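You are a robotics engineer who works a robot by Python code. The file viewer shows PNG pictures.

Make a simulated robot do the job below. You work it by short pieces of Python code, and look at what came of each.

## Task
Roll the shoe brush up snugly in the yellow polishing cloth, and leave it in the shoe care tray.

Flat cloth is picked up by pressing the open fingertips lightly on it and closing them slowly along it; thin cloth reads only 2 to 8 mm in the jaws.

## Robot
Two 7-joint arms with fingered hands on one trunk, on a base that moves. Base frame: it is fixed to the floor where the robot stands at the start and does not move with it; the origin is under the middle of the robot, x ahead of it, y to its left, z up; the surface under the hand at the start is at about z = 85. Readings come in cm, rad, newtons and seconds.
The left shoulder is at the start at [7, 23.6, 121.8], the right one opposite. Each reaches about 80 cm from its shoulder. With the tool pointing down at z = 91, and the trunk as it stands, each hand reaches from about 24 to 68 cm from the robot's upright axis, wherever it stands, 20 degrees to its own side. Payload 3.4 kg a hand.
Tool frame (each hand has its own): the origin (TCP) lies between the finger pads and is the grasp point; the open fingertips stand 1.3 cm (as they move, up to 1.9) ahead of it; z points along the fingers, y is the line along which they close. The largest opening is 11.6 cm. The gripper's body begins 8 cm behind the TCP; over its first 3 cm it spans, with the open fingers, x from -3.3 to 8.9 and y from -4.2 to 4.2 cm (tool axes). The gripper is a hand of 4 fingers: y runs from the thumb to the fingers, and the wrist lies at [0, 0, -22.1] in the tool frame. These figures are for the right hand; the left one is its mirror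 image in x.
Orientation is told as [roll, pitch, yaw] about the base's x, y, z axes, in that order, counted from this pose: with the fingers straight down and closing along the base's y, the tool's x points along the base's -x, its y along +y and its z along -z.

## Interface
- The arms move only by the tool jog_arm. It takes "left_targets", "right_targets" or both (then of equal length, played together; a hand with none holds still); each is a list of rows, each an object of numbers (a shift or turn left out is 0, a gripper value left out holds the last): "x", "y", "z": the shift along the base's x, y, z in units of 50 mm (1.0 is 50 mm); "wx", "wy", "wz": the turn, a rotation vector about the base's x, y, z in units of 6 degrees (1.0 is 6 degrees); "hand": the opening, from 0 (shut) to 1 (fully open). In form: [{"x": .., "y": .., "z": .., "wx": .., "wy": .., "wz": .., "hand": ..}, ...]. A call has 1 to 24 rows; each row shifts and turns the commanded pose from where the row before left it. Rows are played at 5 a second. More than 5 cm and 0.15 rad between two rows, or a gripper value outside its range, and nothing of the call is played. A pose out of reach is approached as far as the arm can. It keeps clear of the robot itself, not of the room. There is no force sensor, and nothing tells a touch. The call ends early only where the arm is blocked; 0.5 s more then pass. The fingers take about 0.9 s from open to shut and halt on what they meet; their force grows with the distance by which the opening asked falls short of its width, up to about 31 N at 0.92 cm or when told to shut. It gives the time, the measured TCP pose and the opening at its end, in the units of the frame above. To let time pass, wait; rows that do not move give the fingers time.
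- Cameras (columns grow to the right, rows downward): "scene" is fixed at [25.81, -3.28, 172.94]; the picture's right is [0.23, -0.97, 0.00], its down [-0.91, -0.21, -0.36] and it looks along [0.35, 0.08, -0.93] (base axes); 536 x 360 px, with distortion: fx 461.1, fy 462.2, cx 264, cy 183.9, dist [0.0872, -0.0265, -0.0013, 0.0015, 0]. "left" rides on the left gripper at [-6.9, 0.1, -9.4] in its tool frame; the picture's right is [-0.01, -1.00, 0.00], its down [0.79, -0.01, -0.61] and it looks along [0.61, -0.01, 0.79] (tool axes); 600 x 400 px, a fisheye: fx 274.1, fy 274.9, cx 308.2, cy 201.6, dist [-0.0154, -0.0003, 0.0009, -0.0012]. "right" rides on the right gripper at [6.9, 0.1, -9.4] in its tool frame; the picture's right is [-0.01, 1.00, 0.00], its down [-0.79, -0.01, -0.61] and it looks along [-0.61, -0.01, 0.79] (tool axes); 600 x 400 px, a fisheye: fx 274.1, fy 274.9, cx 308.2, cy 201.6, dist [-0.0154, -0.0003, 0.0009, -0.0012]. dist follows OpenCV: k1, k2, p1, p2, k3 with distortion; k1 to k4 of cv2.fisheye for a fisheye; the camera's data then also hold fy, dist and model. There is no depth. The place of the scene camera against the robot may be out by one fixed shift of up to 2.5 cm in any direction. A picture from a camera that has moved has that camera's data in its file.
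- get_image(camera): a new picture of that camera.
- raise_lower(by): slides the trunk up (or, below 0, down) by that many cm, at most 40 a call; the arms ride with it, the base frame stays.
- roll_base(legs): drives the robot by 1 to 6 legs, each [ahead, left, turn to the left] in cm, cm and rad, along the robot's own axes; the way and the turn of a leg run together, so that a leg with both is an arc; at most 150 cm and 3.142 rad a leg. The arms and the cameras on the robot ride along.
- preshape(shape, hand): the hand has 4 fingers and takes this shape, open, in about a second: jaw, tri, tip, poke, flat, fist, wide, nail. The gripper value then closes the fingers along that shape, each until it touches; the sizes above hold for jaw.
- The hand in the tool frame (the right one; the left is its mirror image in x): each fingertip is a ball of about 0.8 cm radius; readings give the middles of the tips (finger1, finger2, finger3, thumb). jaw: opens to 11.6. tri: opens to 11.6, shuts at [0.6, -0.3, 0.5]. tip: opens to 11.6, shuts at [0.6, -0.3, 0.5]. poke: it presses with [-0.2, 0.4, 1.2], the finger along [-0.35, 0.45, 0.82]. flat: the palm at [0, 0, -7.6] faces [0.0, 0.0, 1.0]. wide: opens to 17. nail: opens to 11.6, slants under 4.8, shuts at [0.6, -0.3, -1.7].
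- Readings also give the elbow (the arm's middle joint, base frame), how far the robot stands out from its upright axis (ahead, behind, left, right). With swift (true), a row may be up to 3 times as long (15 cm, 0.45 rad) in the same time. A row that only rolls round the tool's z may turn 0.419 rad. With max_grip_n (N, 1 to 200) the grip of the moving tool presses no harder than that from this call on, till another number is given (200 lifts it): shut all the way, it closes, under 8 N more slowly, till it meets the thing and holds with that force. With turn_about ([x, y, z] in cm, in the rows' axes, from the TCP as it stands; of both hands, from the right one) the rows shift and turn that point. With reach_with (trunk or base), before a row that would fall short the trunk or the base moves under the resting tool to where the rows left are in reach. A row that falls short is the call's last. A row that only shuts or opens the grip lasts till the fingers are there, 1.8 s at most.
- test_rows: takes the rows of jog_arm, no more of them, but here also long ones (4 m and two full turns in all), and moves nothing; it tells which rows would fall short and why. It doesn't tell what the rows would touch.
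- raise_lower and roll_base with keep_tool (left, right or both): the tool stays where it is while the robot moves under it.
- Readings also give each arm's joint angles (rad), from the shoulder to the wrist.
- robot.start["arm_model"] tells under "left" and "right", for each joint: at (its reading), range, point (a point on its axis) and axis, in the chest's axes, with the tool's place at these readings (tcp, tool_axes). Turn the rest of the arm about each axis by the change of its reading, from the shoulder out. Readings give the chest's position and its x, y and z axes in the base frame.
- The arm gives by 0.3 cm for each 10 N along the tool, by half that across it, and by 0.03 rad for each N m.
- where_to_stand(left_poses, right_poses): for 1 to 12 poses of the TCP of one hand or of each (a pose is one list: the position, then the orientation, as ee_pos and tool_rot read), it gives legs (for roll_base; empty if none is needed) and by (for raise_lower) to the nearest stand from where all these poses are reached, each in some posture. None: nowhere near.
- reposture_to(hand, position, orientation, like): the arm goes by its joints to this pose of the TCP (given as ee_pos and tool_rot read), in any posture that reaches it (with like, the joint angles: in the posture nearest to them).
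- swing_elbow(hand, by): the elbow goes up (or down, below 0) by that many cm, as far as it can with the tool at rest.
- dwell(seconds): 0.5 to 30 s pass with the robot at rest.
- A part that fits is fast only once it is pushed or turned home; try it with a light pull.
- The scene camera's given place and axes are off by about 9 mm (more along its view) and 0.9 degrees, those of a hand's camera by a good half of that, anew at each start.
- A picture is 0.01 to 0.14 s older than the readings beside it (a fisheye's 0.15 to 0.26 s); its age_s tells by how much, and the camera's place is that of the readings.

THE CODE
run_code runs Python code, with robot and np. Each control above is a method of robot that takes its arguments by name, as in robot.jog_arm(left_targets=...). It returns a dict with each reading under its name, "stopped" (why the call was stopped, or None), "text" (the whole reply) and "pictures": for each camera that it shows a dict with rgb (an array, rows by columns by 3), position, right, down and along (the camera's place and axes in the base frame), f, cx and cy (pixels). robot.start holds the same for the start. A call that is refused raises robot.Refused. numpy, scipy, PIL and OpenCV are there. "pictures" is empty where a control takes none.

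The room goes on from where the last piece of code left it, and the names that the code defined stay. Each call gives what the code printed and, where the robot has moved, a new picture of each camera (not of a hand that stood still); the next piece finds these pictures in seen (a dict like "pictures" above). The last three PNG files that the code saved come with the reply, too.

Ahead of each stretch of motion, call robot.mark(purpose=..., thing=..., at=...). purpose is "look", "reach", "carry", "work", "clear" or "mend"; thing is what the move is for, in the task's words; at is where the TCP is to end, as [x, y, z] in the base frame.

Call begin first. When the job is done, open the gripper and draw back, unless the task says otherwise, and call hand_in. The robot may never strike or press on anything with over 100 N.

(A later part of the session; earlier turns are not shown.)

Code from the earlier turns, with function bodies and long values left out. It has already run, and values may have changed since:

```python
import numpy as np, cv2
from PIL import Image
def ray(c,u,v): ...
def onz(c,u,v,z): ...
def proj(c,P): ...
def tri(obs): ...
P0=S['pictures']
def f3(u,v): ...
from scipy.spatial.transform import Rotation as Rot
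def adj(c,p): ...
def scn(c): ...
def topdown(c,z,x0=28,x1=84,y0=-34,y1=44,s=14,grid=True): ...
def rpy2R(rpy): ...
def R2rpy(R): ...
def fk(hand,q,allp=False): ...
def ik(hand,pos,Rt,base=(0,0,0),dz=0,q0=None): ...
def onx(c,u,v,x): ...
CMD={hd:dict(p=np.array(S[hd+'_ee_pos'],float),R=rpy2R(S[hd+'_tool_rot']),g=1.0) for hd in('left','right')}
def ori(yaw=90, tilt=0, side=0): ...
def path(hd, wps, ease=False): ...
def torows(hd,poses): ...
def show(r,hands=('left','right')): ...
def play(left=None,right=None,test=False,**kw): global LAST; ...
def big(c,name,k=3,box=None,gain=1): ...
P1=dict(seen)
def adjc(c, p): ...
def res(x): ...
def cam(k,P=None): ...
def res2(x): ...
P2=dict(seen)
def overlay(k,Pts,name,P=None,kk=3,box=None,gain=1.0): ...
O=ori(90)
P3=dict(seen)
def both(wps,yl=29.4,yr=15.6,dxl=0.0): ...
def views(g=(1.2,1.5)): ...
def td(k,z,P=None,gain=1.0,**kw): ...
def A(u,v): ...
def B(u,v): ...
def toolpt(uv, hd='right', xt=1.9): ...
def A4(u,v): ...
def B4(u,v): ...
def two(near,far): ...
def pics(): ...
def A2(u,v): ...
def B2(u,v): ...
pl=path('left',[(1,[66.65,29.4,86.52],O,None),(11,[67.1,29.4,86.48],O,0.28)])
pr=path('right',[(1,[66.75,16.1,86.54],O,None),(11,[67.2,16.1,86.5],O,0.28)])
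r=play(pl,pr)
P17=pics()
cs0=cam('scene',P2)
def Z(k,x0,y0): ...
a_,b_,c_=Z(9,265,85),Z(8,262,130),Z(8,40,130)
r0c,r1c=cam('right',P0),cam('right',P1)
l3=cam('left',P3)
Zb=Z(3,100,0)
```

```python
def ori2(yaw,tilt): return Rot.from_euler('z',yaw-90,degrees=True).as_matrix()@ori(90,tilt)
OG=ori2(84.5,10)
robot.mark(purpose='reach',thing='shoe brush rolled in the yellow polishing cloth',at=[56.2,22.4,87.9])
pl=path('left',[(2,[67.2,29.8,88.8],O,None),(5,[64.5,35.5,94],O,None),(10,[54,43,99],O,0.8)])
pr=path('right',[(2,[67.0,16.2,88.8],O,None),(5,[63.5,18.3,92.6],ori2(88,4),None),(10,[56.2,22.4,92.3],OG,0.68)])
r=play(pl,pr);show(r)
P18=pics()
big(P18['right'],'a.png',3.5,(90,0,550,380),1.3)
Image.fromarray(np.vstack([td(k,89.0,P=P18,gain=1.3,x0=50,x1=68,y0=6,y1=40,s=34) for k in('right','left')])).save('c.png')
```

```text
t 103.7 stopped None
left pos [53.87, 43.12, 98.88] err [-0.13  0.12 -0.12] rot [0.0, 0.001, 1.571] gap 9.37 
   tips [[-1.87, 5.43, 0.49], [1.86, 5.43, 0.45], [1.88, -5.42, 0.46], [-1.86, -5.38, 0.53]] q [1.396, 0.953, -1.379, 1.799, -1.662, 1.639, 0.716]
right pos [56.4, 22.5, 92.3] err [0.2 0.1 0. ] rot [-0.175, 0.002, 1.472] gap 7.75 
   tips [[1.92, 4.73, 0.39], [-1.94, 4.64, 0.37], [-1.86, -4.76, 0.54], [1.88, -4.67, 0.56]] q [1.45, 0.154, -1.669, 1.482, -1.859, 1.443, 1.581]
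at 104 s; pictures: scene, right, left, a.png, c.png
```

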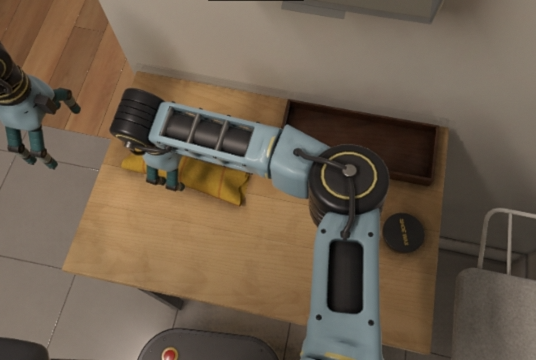

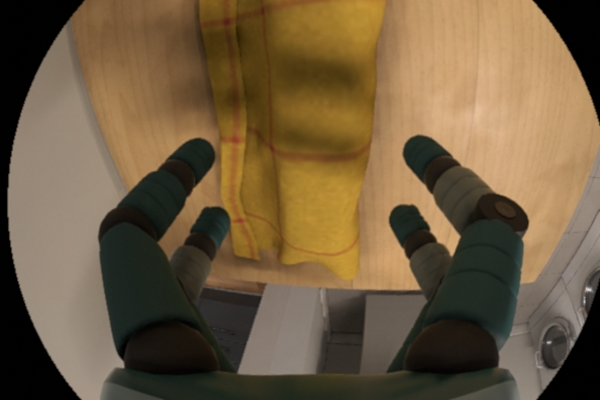

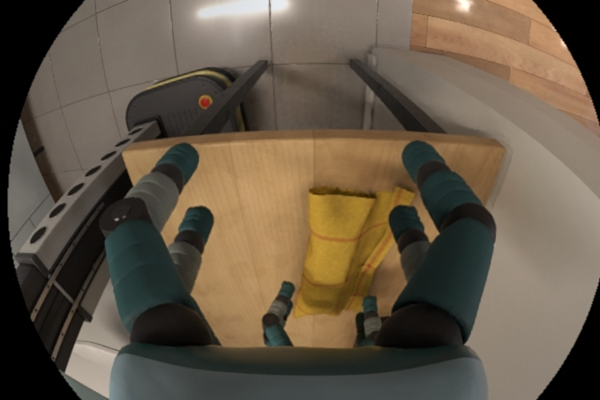

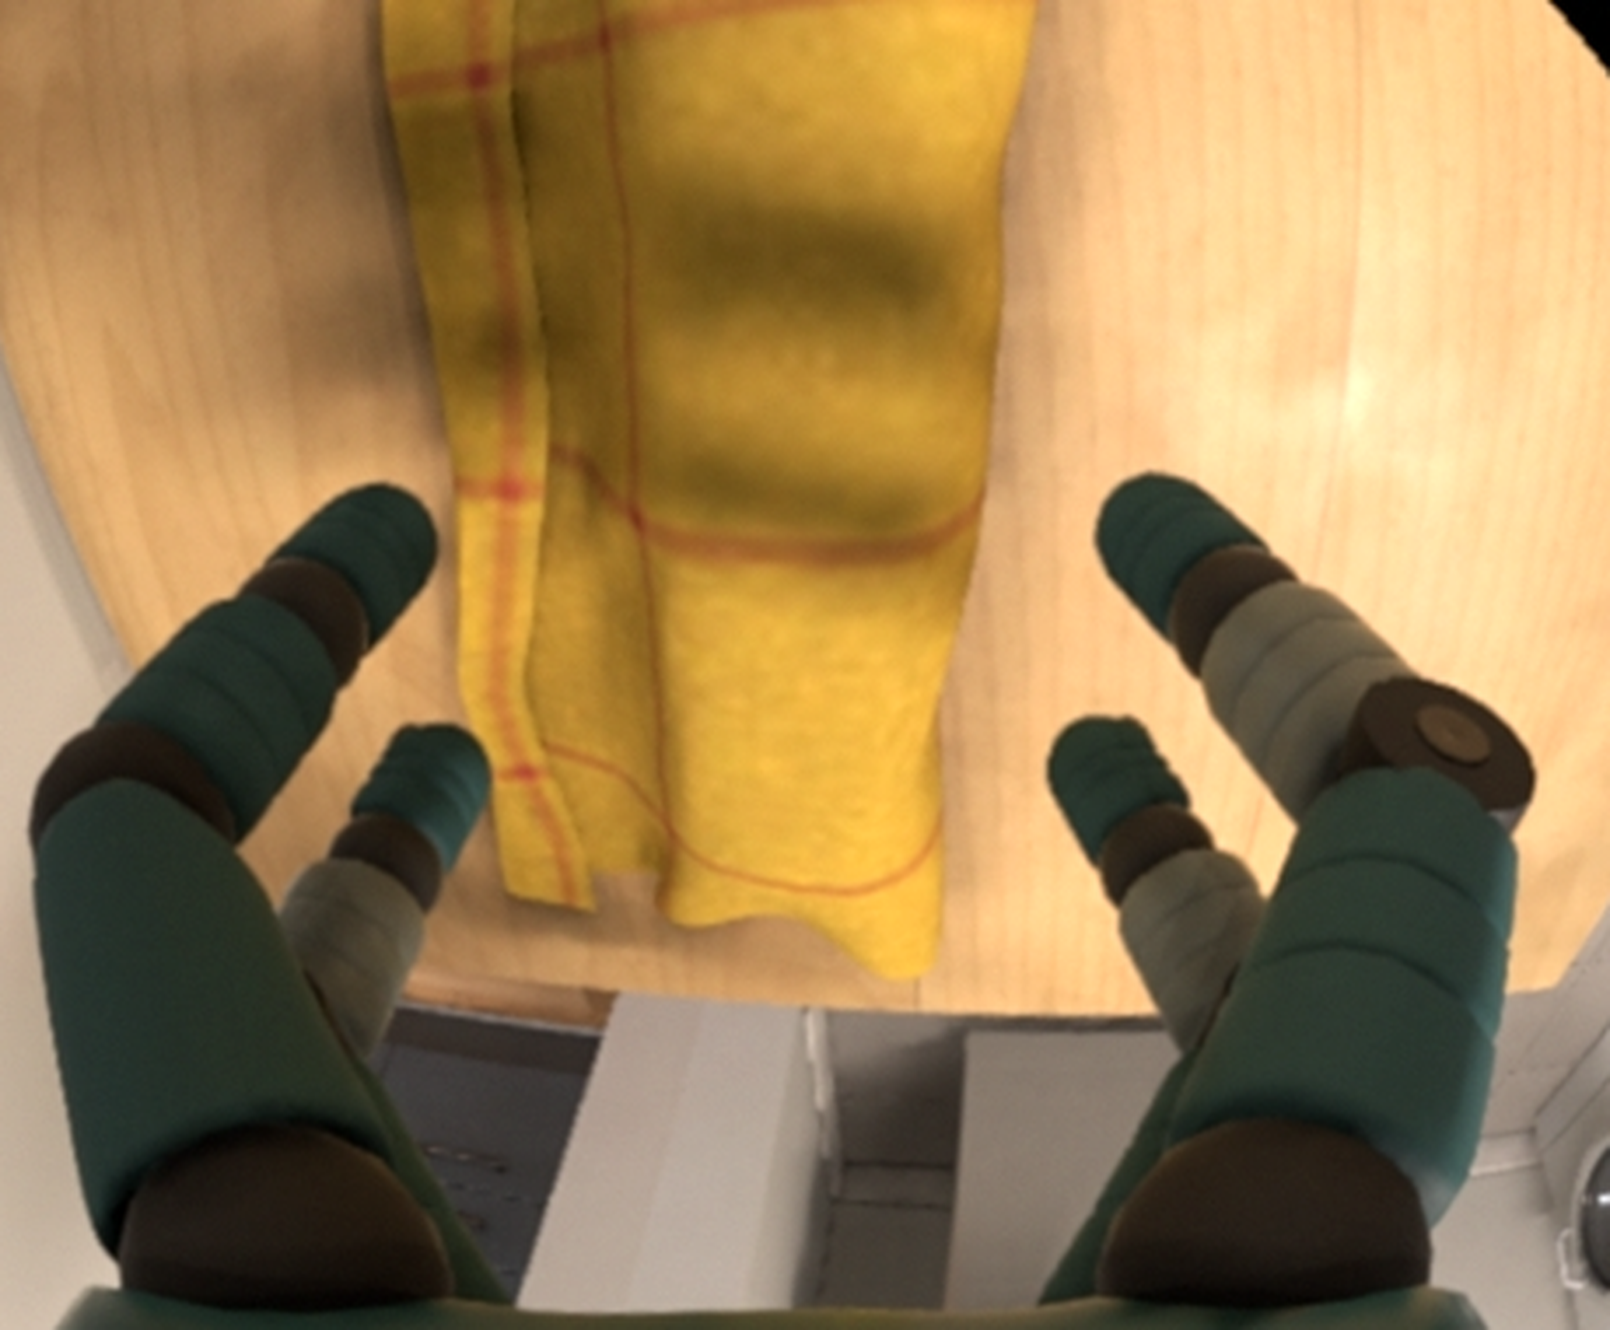

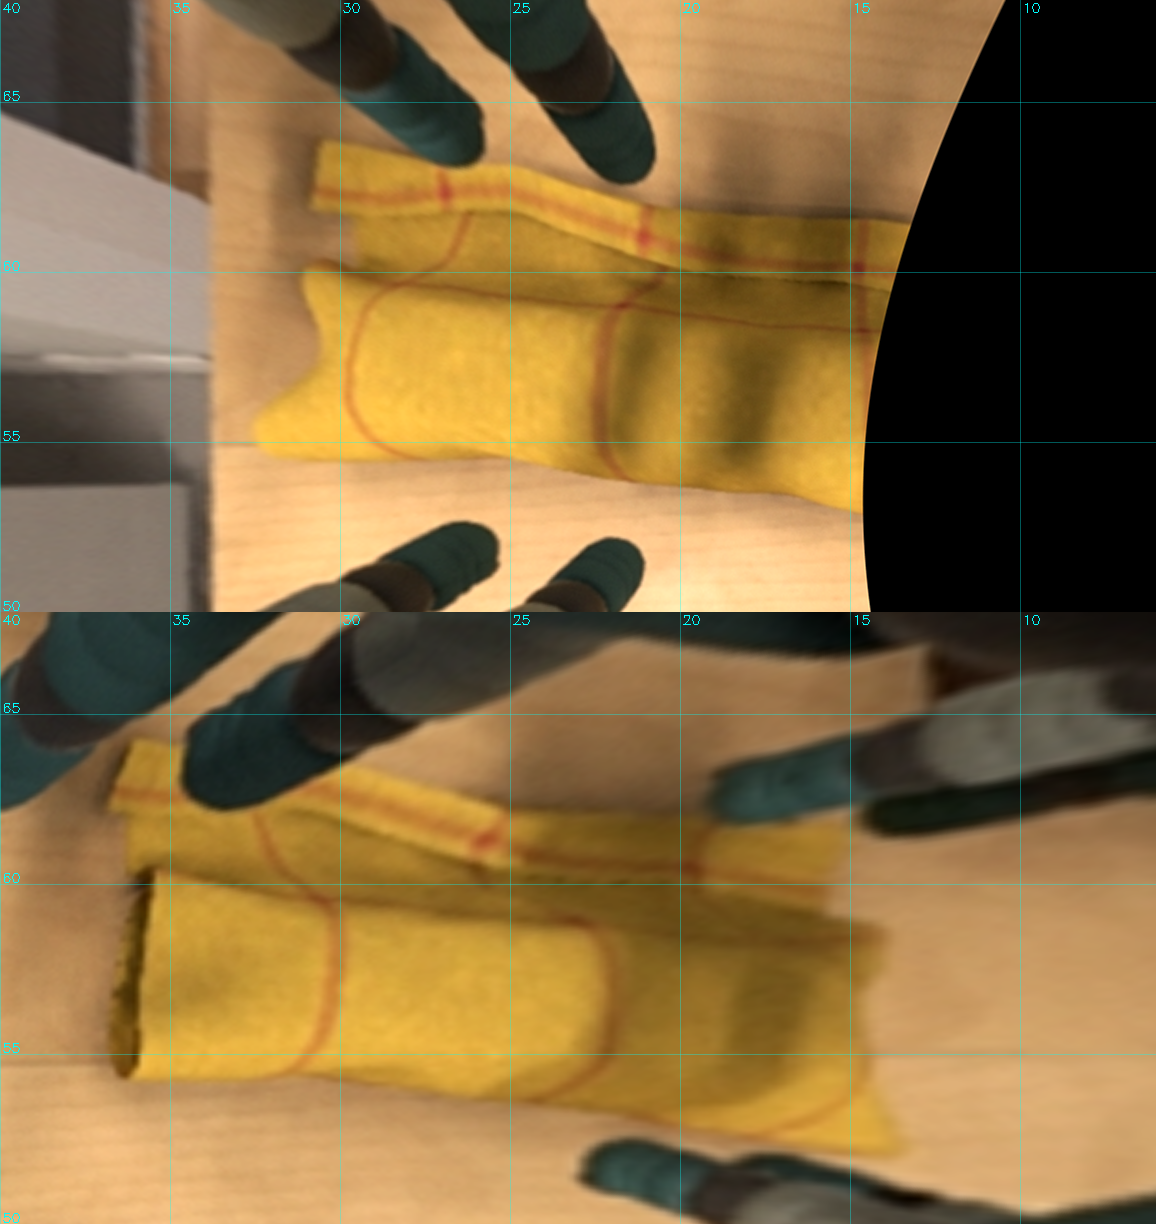

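```python
r=play(right=path('right',[(5,[56.15,22.4,87.95],ori2(84,10),0.6),(6,None,None,None),(9,None,None,0.3),(10,None,None,0.0)]),max_grip_n=12);show(r,['right'])
P19=pics()
big(P19['right'],'a.png',3.5,(90,0,550,380),1.3);big(P19['left'],'b.png',7,(250,160,450,350),1.4)
```

```text
t 107.0 stopped None
right pos [56.4, 22.4, 88.0] err [0.25 0.   0.05] rot [-0.174, 0.001, 1.462] gap 4.41 
   tips [[1.86, 3.08, 0.55], [-1.96, 3.0, 0.52], [-1.88, -3.08, 0.45], [1.81, -2.91, 0.42]] q [1.381, 0.129, -1.721, 1.424, -1.916, 1.374, 1.587]
at 109 s; pictures: scene, right, a.png, b.png
```

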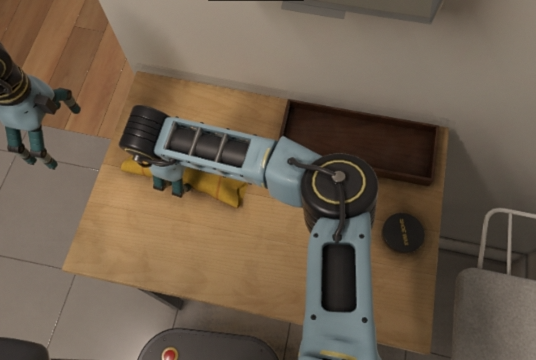

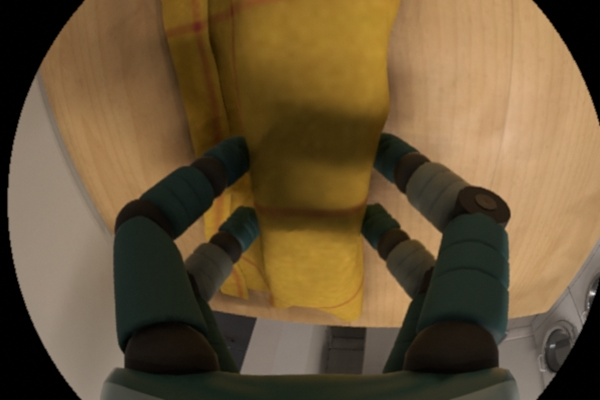

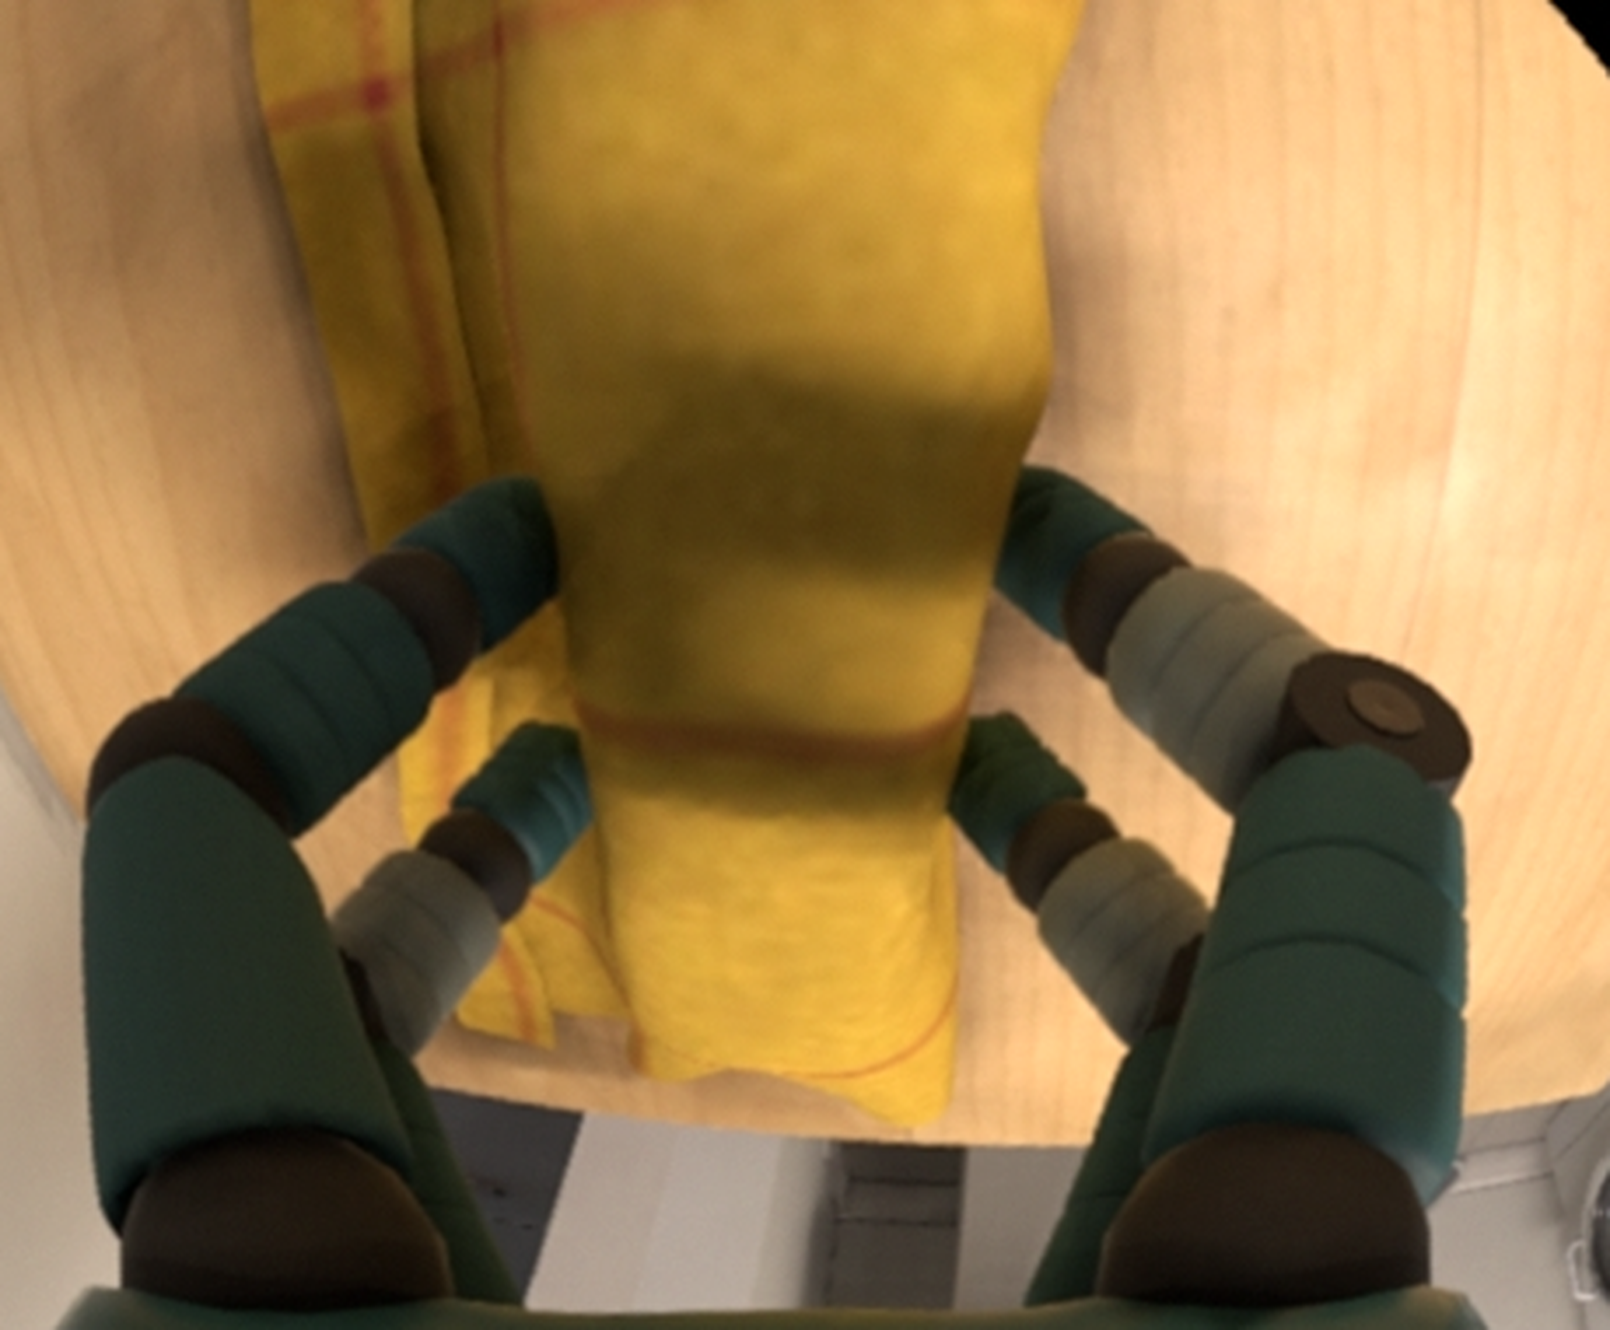

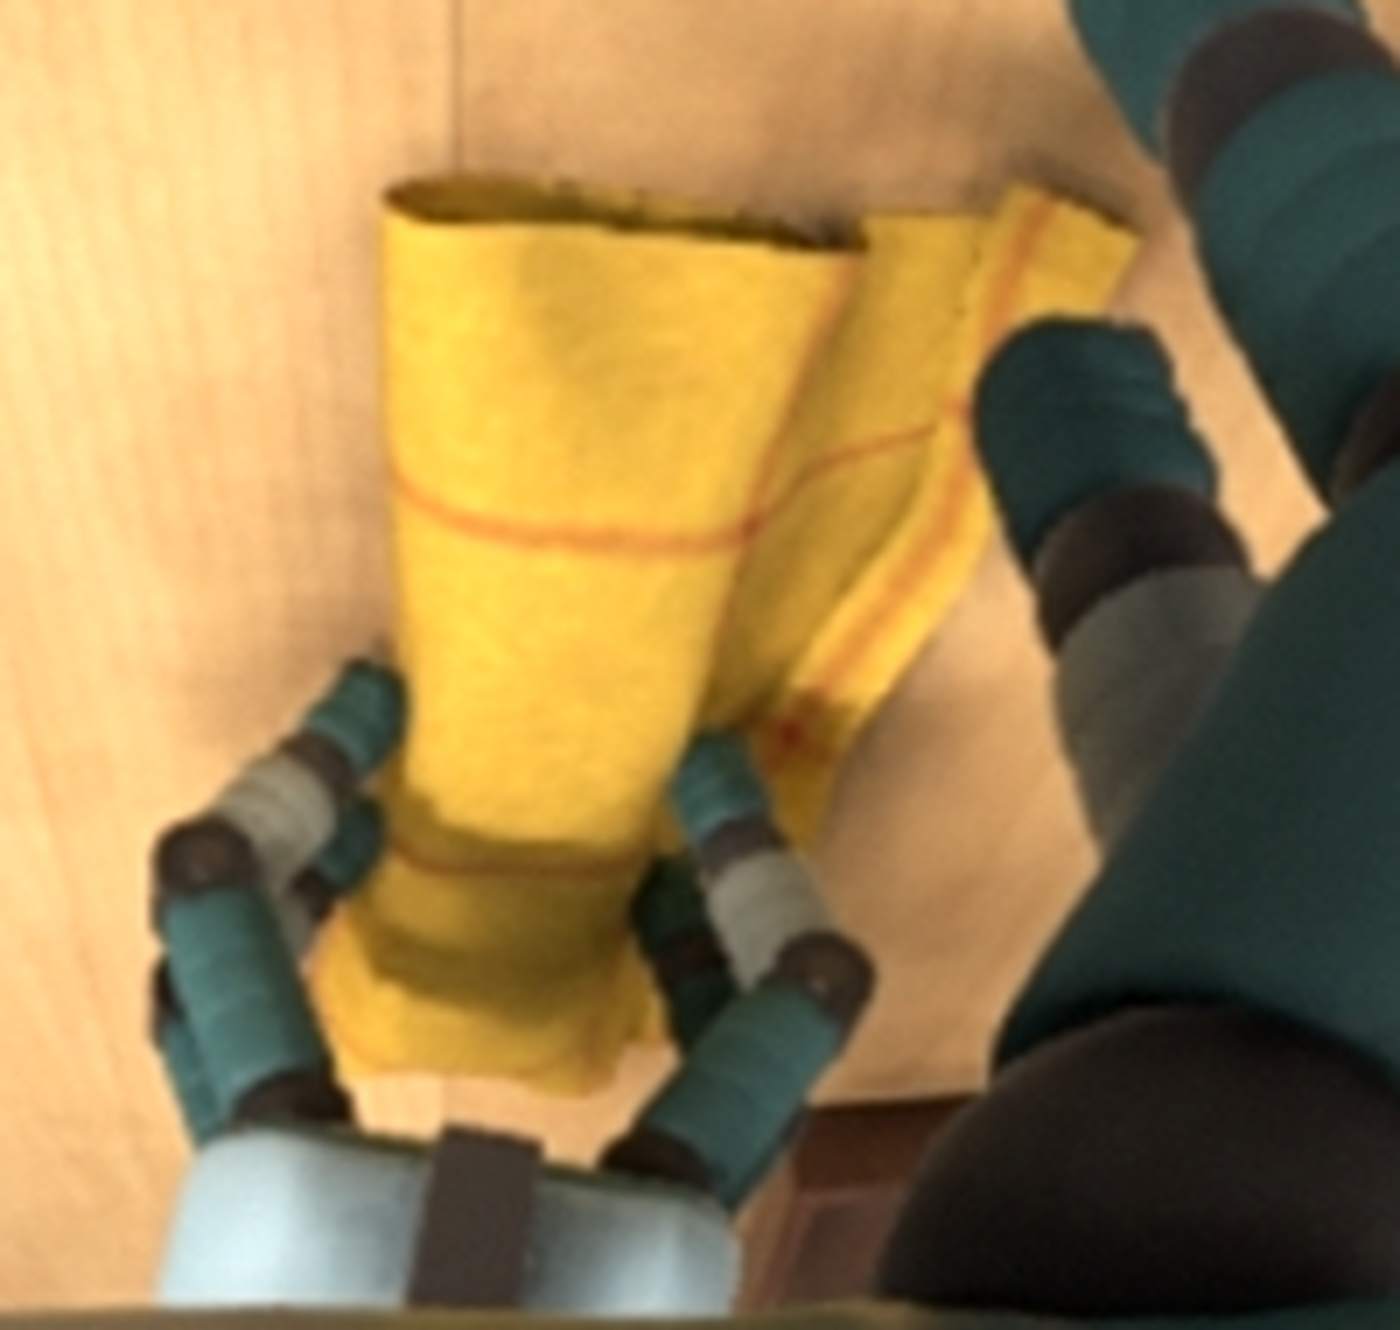

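```python
OP=ori2(90.5,10)
robot.mark(purpose='carry',thing='rolled-up shoe brush to the shoe care tray',at=[71.3,-10.3,88.8])
pr=path('right',[(2,[56.25,22.3,89.6],ori2(84.5,10),None),(5,[56.6,20,93.0],ori2(86,10),None),(11,[57.3,3,93.8],ori2(89,10),None),(17,[58.3,-10.3,93.2],OP,None)])
r=play(right=pr);show(r,['right'])
P20=pics()
big(P20['right'],'a.png',3.5,(60,0,520,380),1.3);big(P20['left'],'b.png',7,(230,220,450,370),1.4);big(P20['scene'],'c.png',5,(220,60,500,300),1.4)
```

```text
t 113.7 stopped None
right pos [58.42, -10.3, 93.09] err [ 0.12  0.   -0.11] rot [-0.178, 0.001, 1.575] gap 4.35 
   tips [[1.86, 3.08, 0.55], [-1.96, 3.0, 0.52], [-1.94, -2.99, 0.58], [1.81, -2.91, 0.42]] q [1.461, 1.227, -1.669, 2.0, -1.834, 1.293, 0.932]
at 115 s; pictures: scene, right, a.png, b.png, c.png
```

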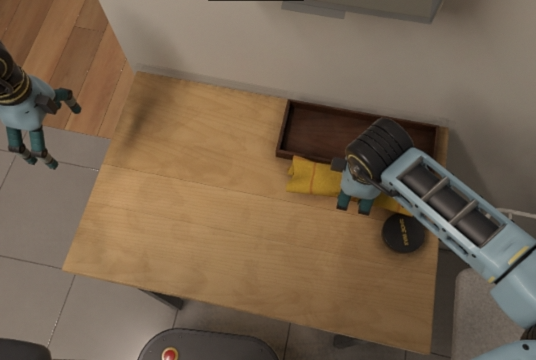

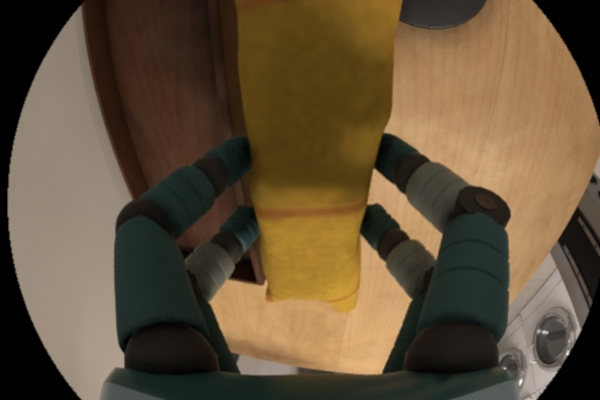

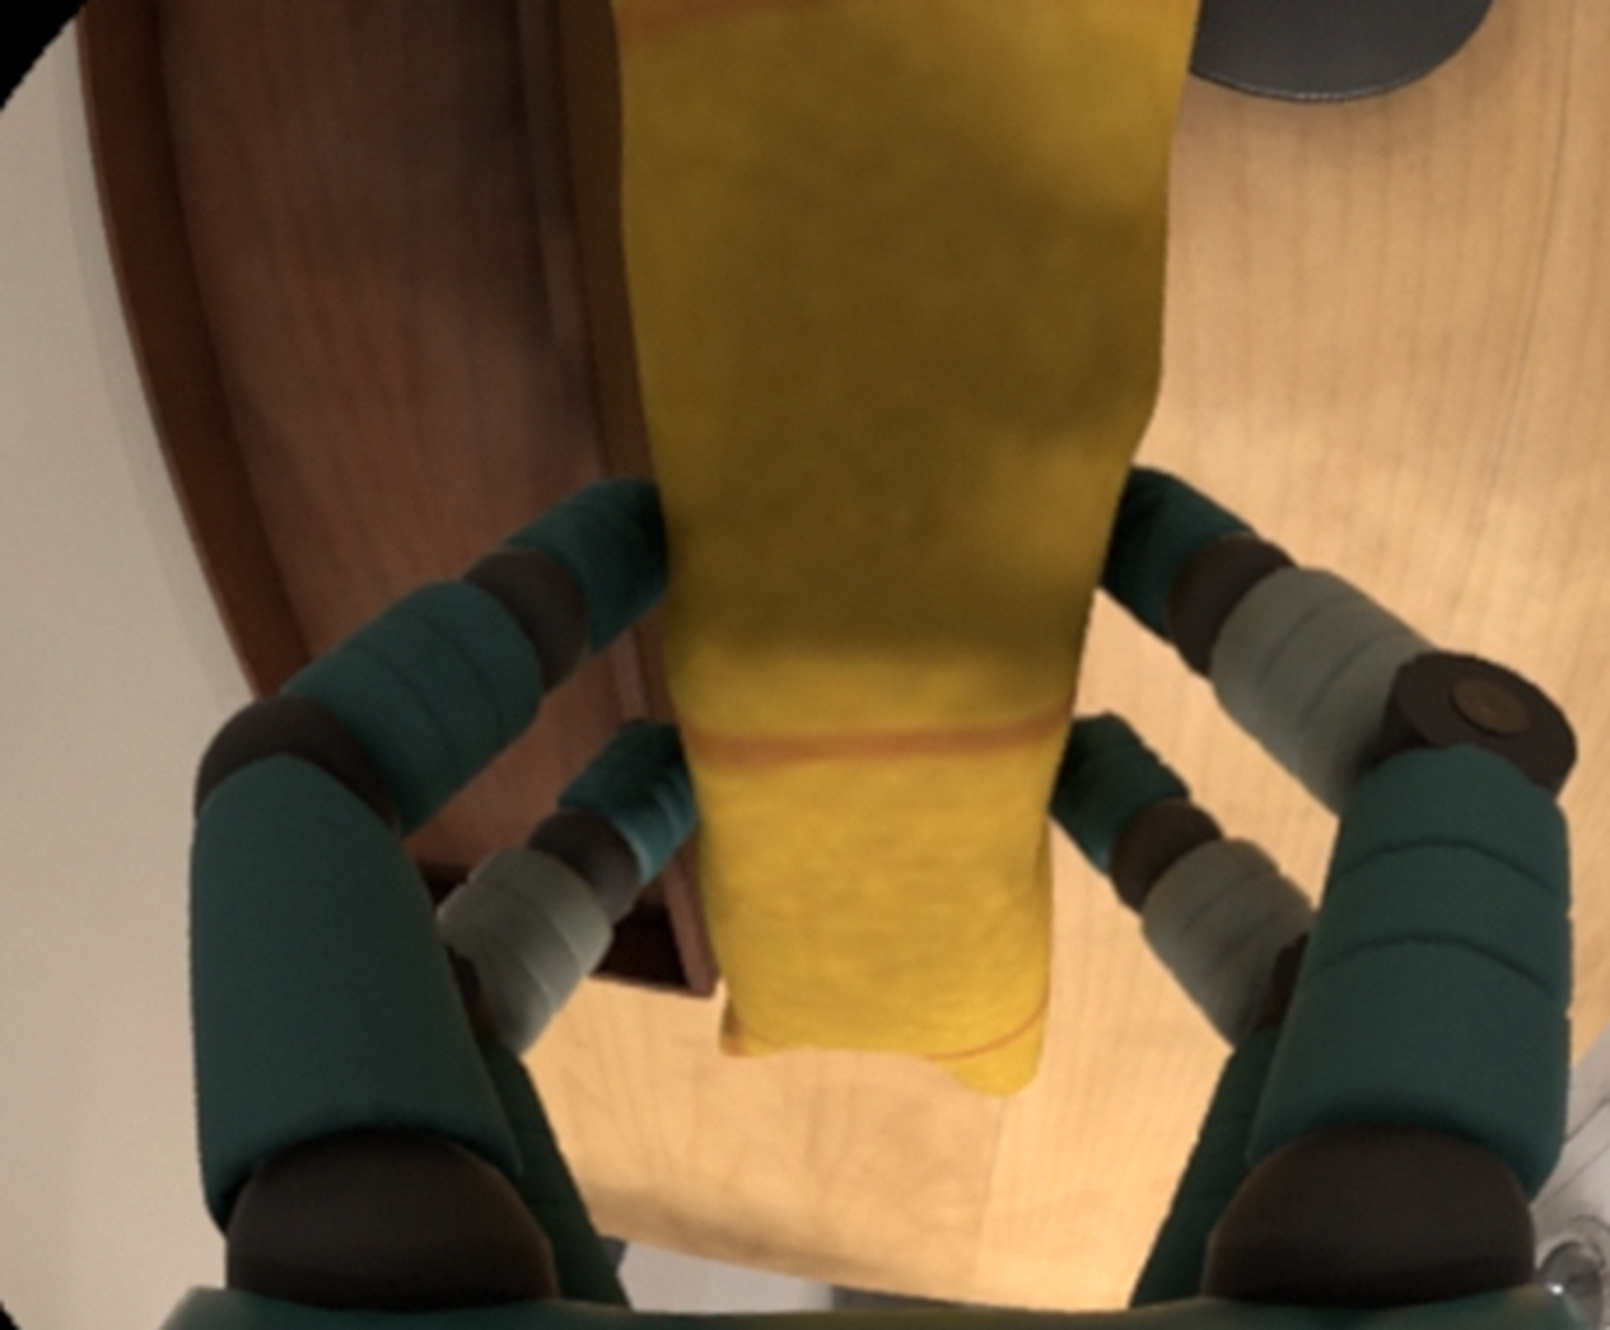

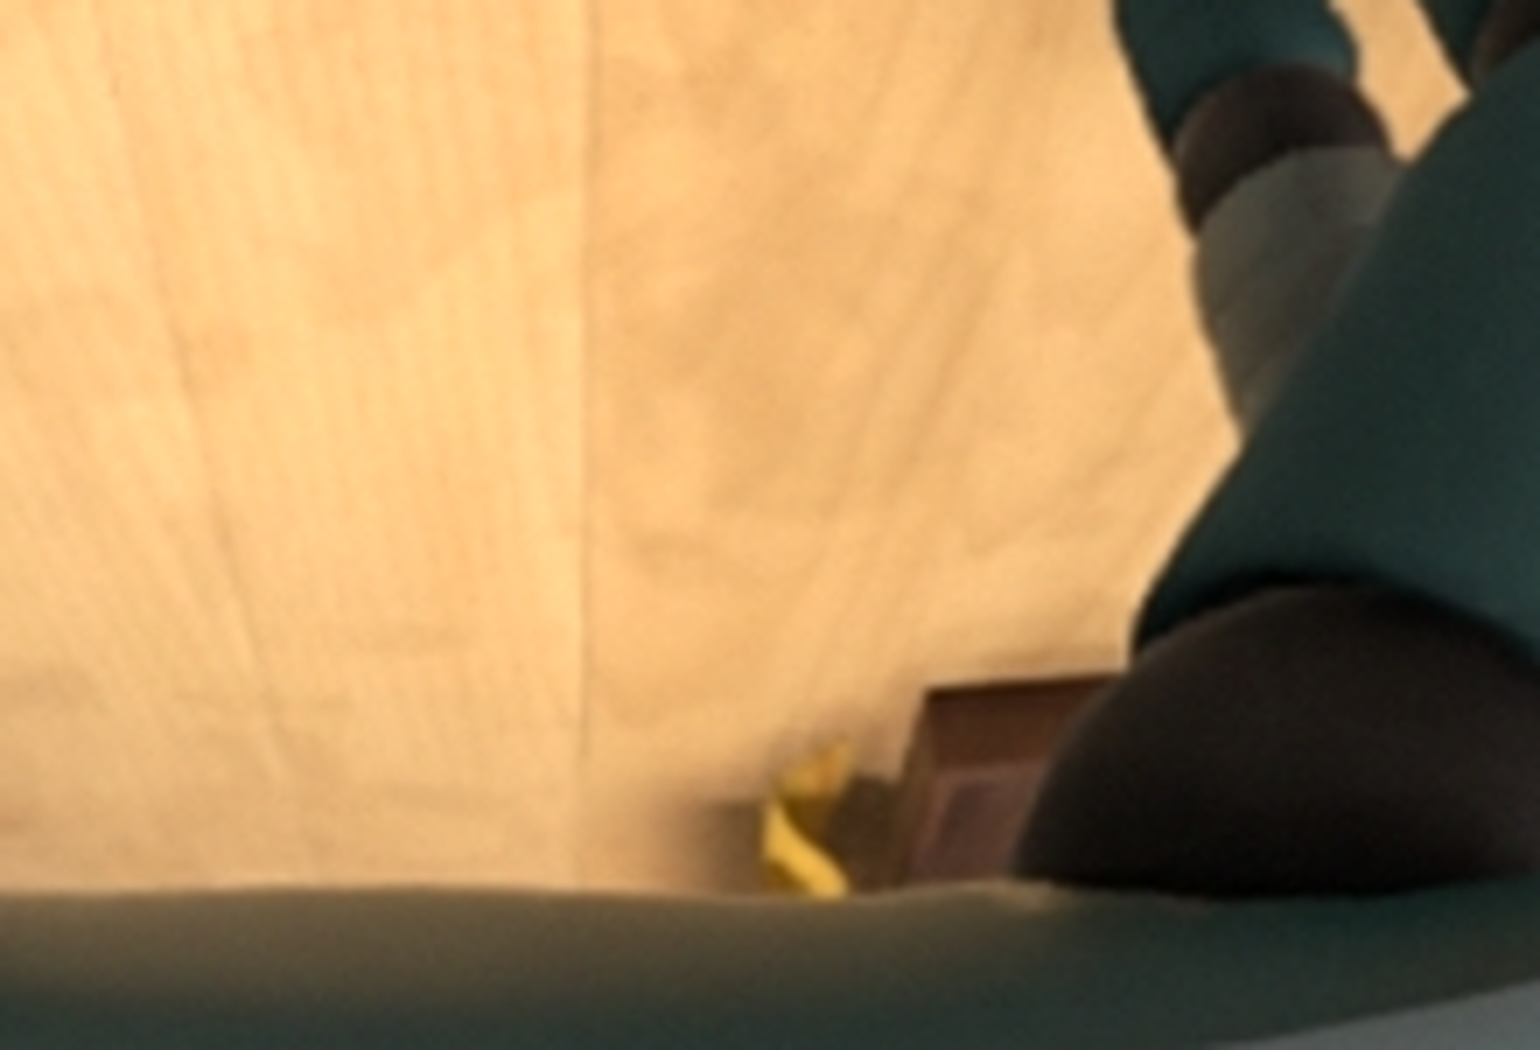

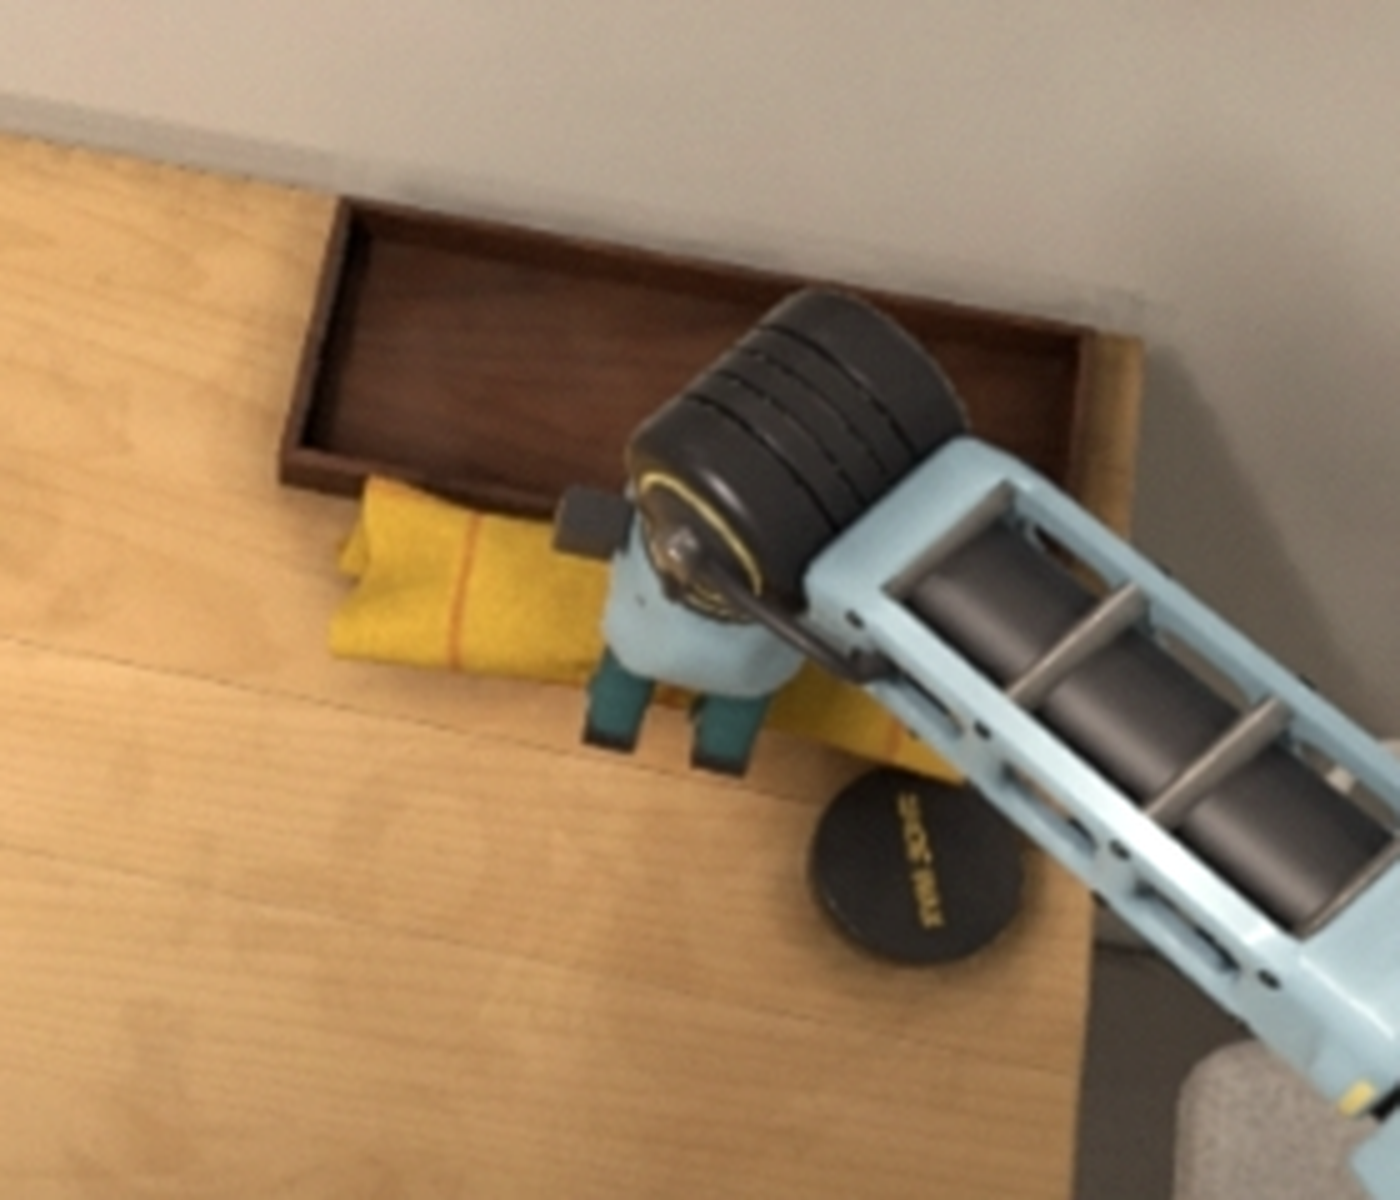

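```python
P=pics()
print(CMD)
big(P['scene'],'a.png',4,(200,40,440,220),1.0)
big(P['right'],'b.png',2,(0,0,600,400),1.0)
big(P['left'],'c.png',2,(0,0,600,400),1.0)
```

```text
{'left': {'p': array([54., 43., 99.]), 'R': array([[-0., -1.,  0.],
       [-1.,  0.,  0.],
       [-0.,  0., -1.]]), 'g': 0.8}, 'right': {'p': array([ 58.3, -10.3,  93.2]), 'R': array([[ 0.01, -0.98,  0.17],
       [-1.  , -0.01,  0.  ],
       [-0.  , -0.17, -0.98]]), 'g': 0.0}}
at 120 s; pictures: a.png, b.png, c.png
```

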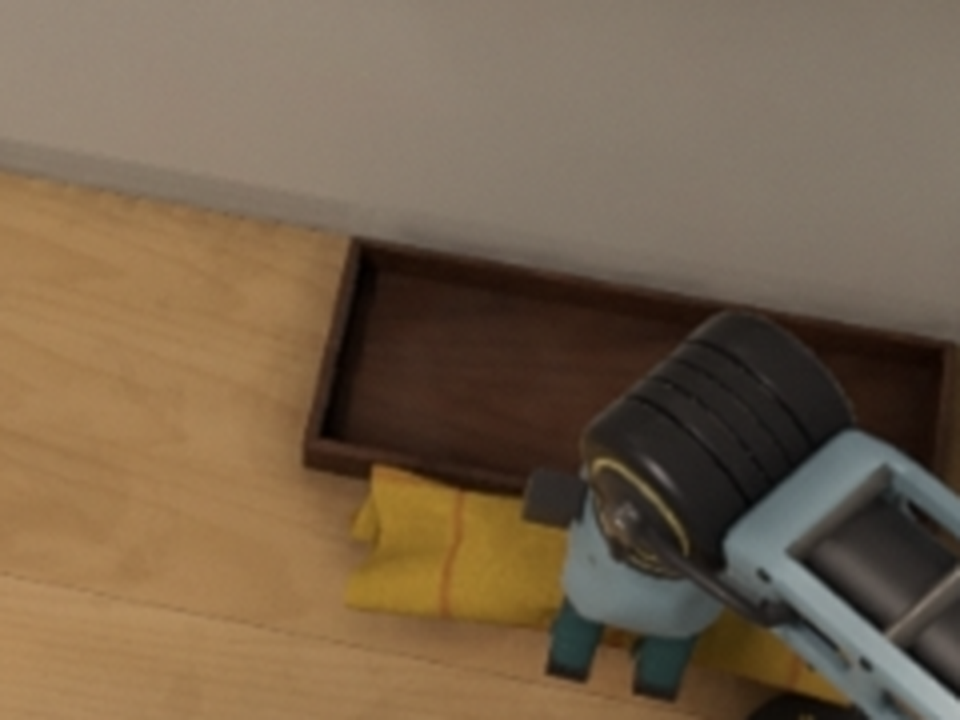

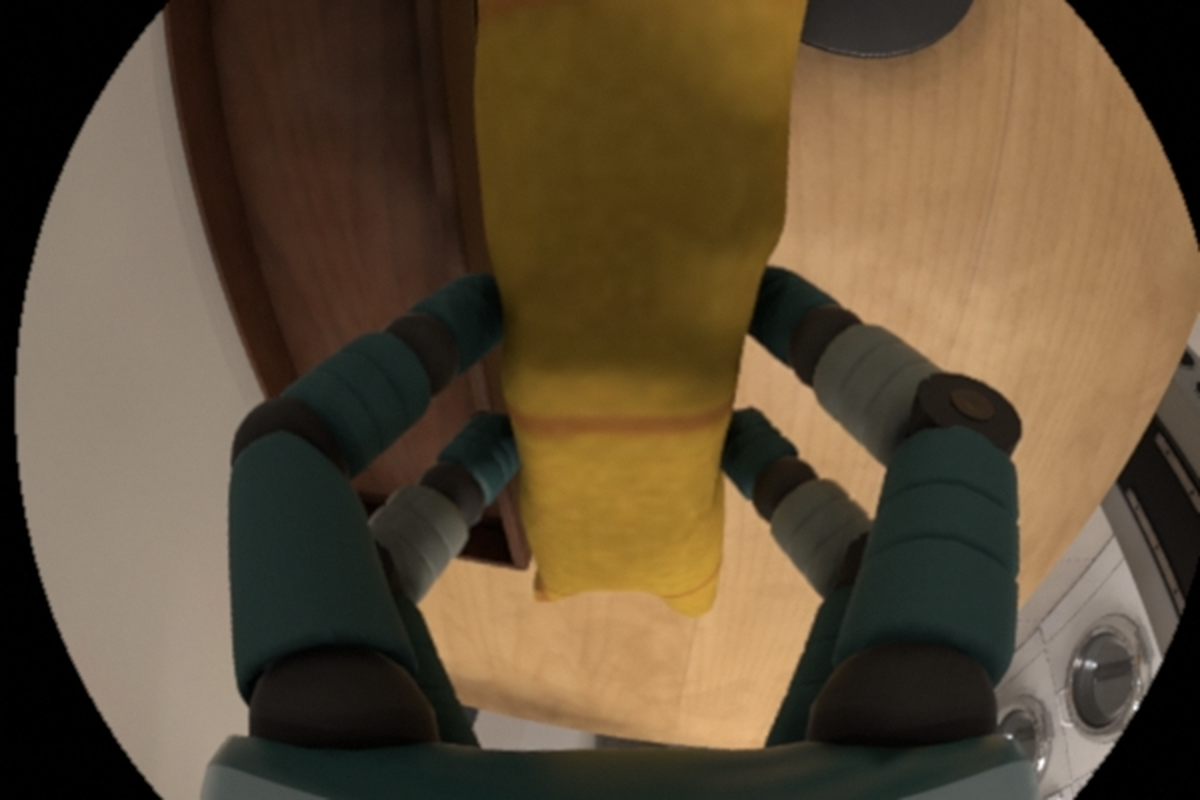

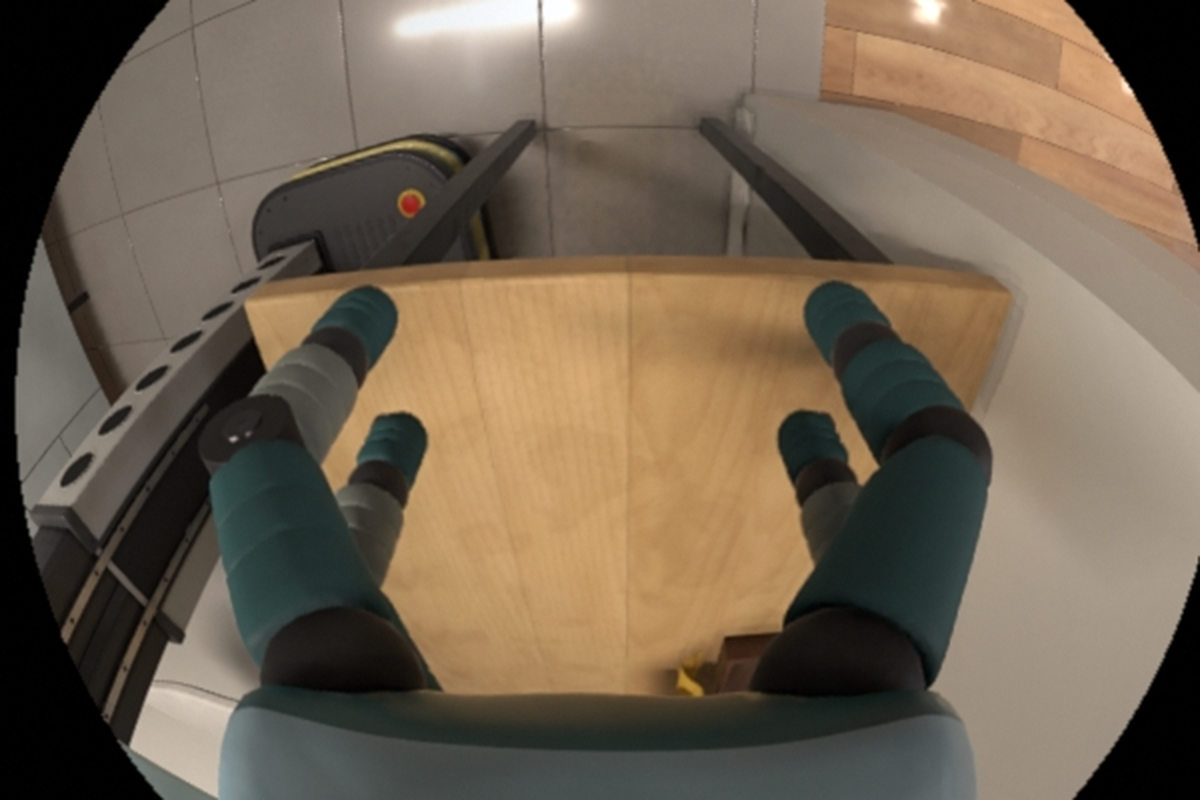

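```python
big(P['left'],'a.png',12,(320,300,400,360),1.5)
big(P['scene'],'b.png',12,(265,135,345,205),1.3)
ps=path('right',[(4,[61.0,-10.3,91.7],OP,None),(8,[64.5,-10.3,91.35],OP,None),(13,[68.3,-10.3,91.2],OP,None),(17,[70.2,-10.3,89.9],OP,None),(20,[71.3,-10.3,88.9],OP,None)])
play(right=ps,test=True)
for p in ps: print(p[0].round(2))
```

```text
every row is in reach
right fingertips at the last pose, as now bent (base frame): [[68.5, -12.3, 87.8], [68.4, -8.5, 87.8], [74.2, -8.4, 88.9], [74.3, -12.1, 89.0]]
[ 58.9 -10.3  92.7]
[ 59.56 -10.3   92.26]
[ 60.26 -10.3   91.92]
[ 61.  -10.3  91.7]
[ 61.82 -10.3   91.57]
[ 62.72 -10.3   91.48]
[ 63.64 -10.3   91.4 ]
[ 64.5  -10.3   91.35]
[ 65.32 -10.3   91.31]
[ 66.15 -10.3   91.29]
[ 66.94 -10.3   91.27]
[ 67.66 -10.3   91.24]
[ 68.3 -10.3  91.2]
[ 68.85 -10.3   91.03]
[ 69.33 -10.3   90.69]
[ 69.78 -10.3   90.28]
[ 70.2 -10.3  89.9]
[ 70.6  -10.3   89.57]
[ 70.96 -10.3   89.24]
[ 71.3 -10.3  88.9]
at 124 s; pictures: scene, a.png, b.png
```

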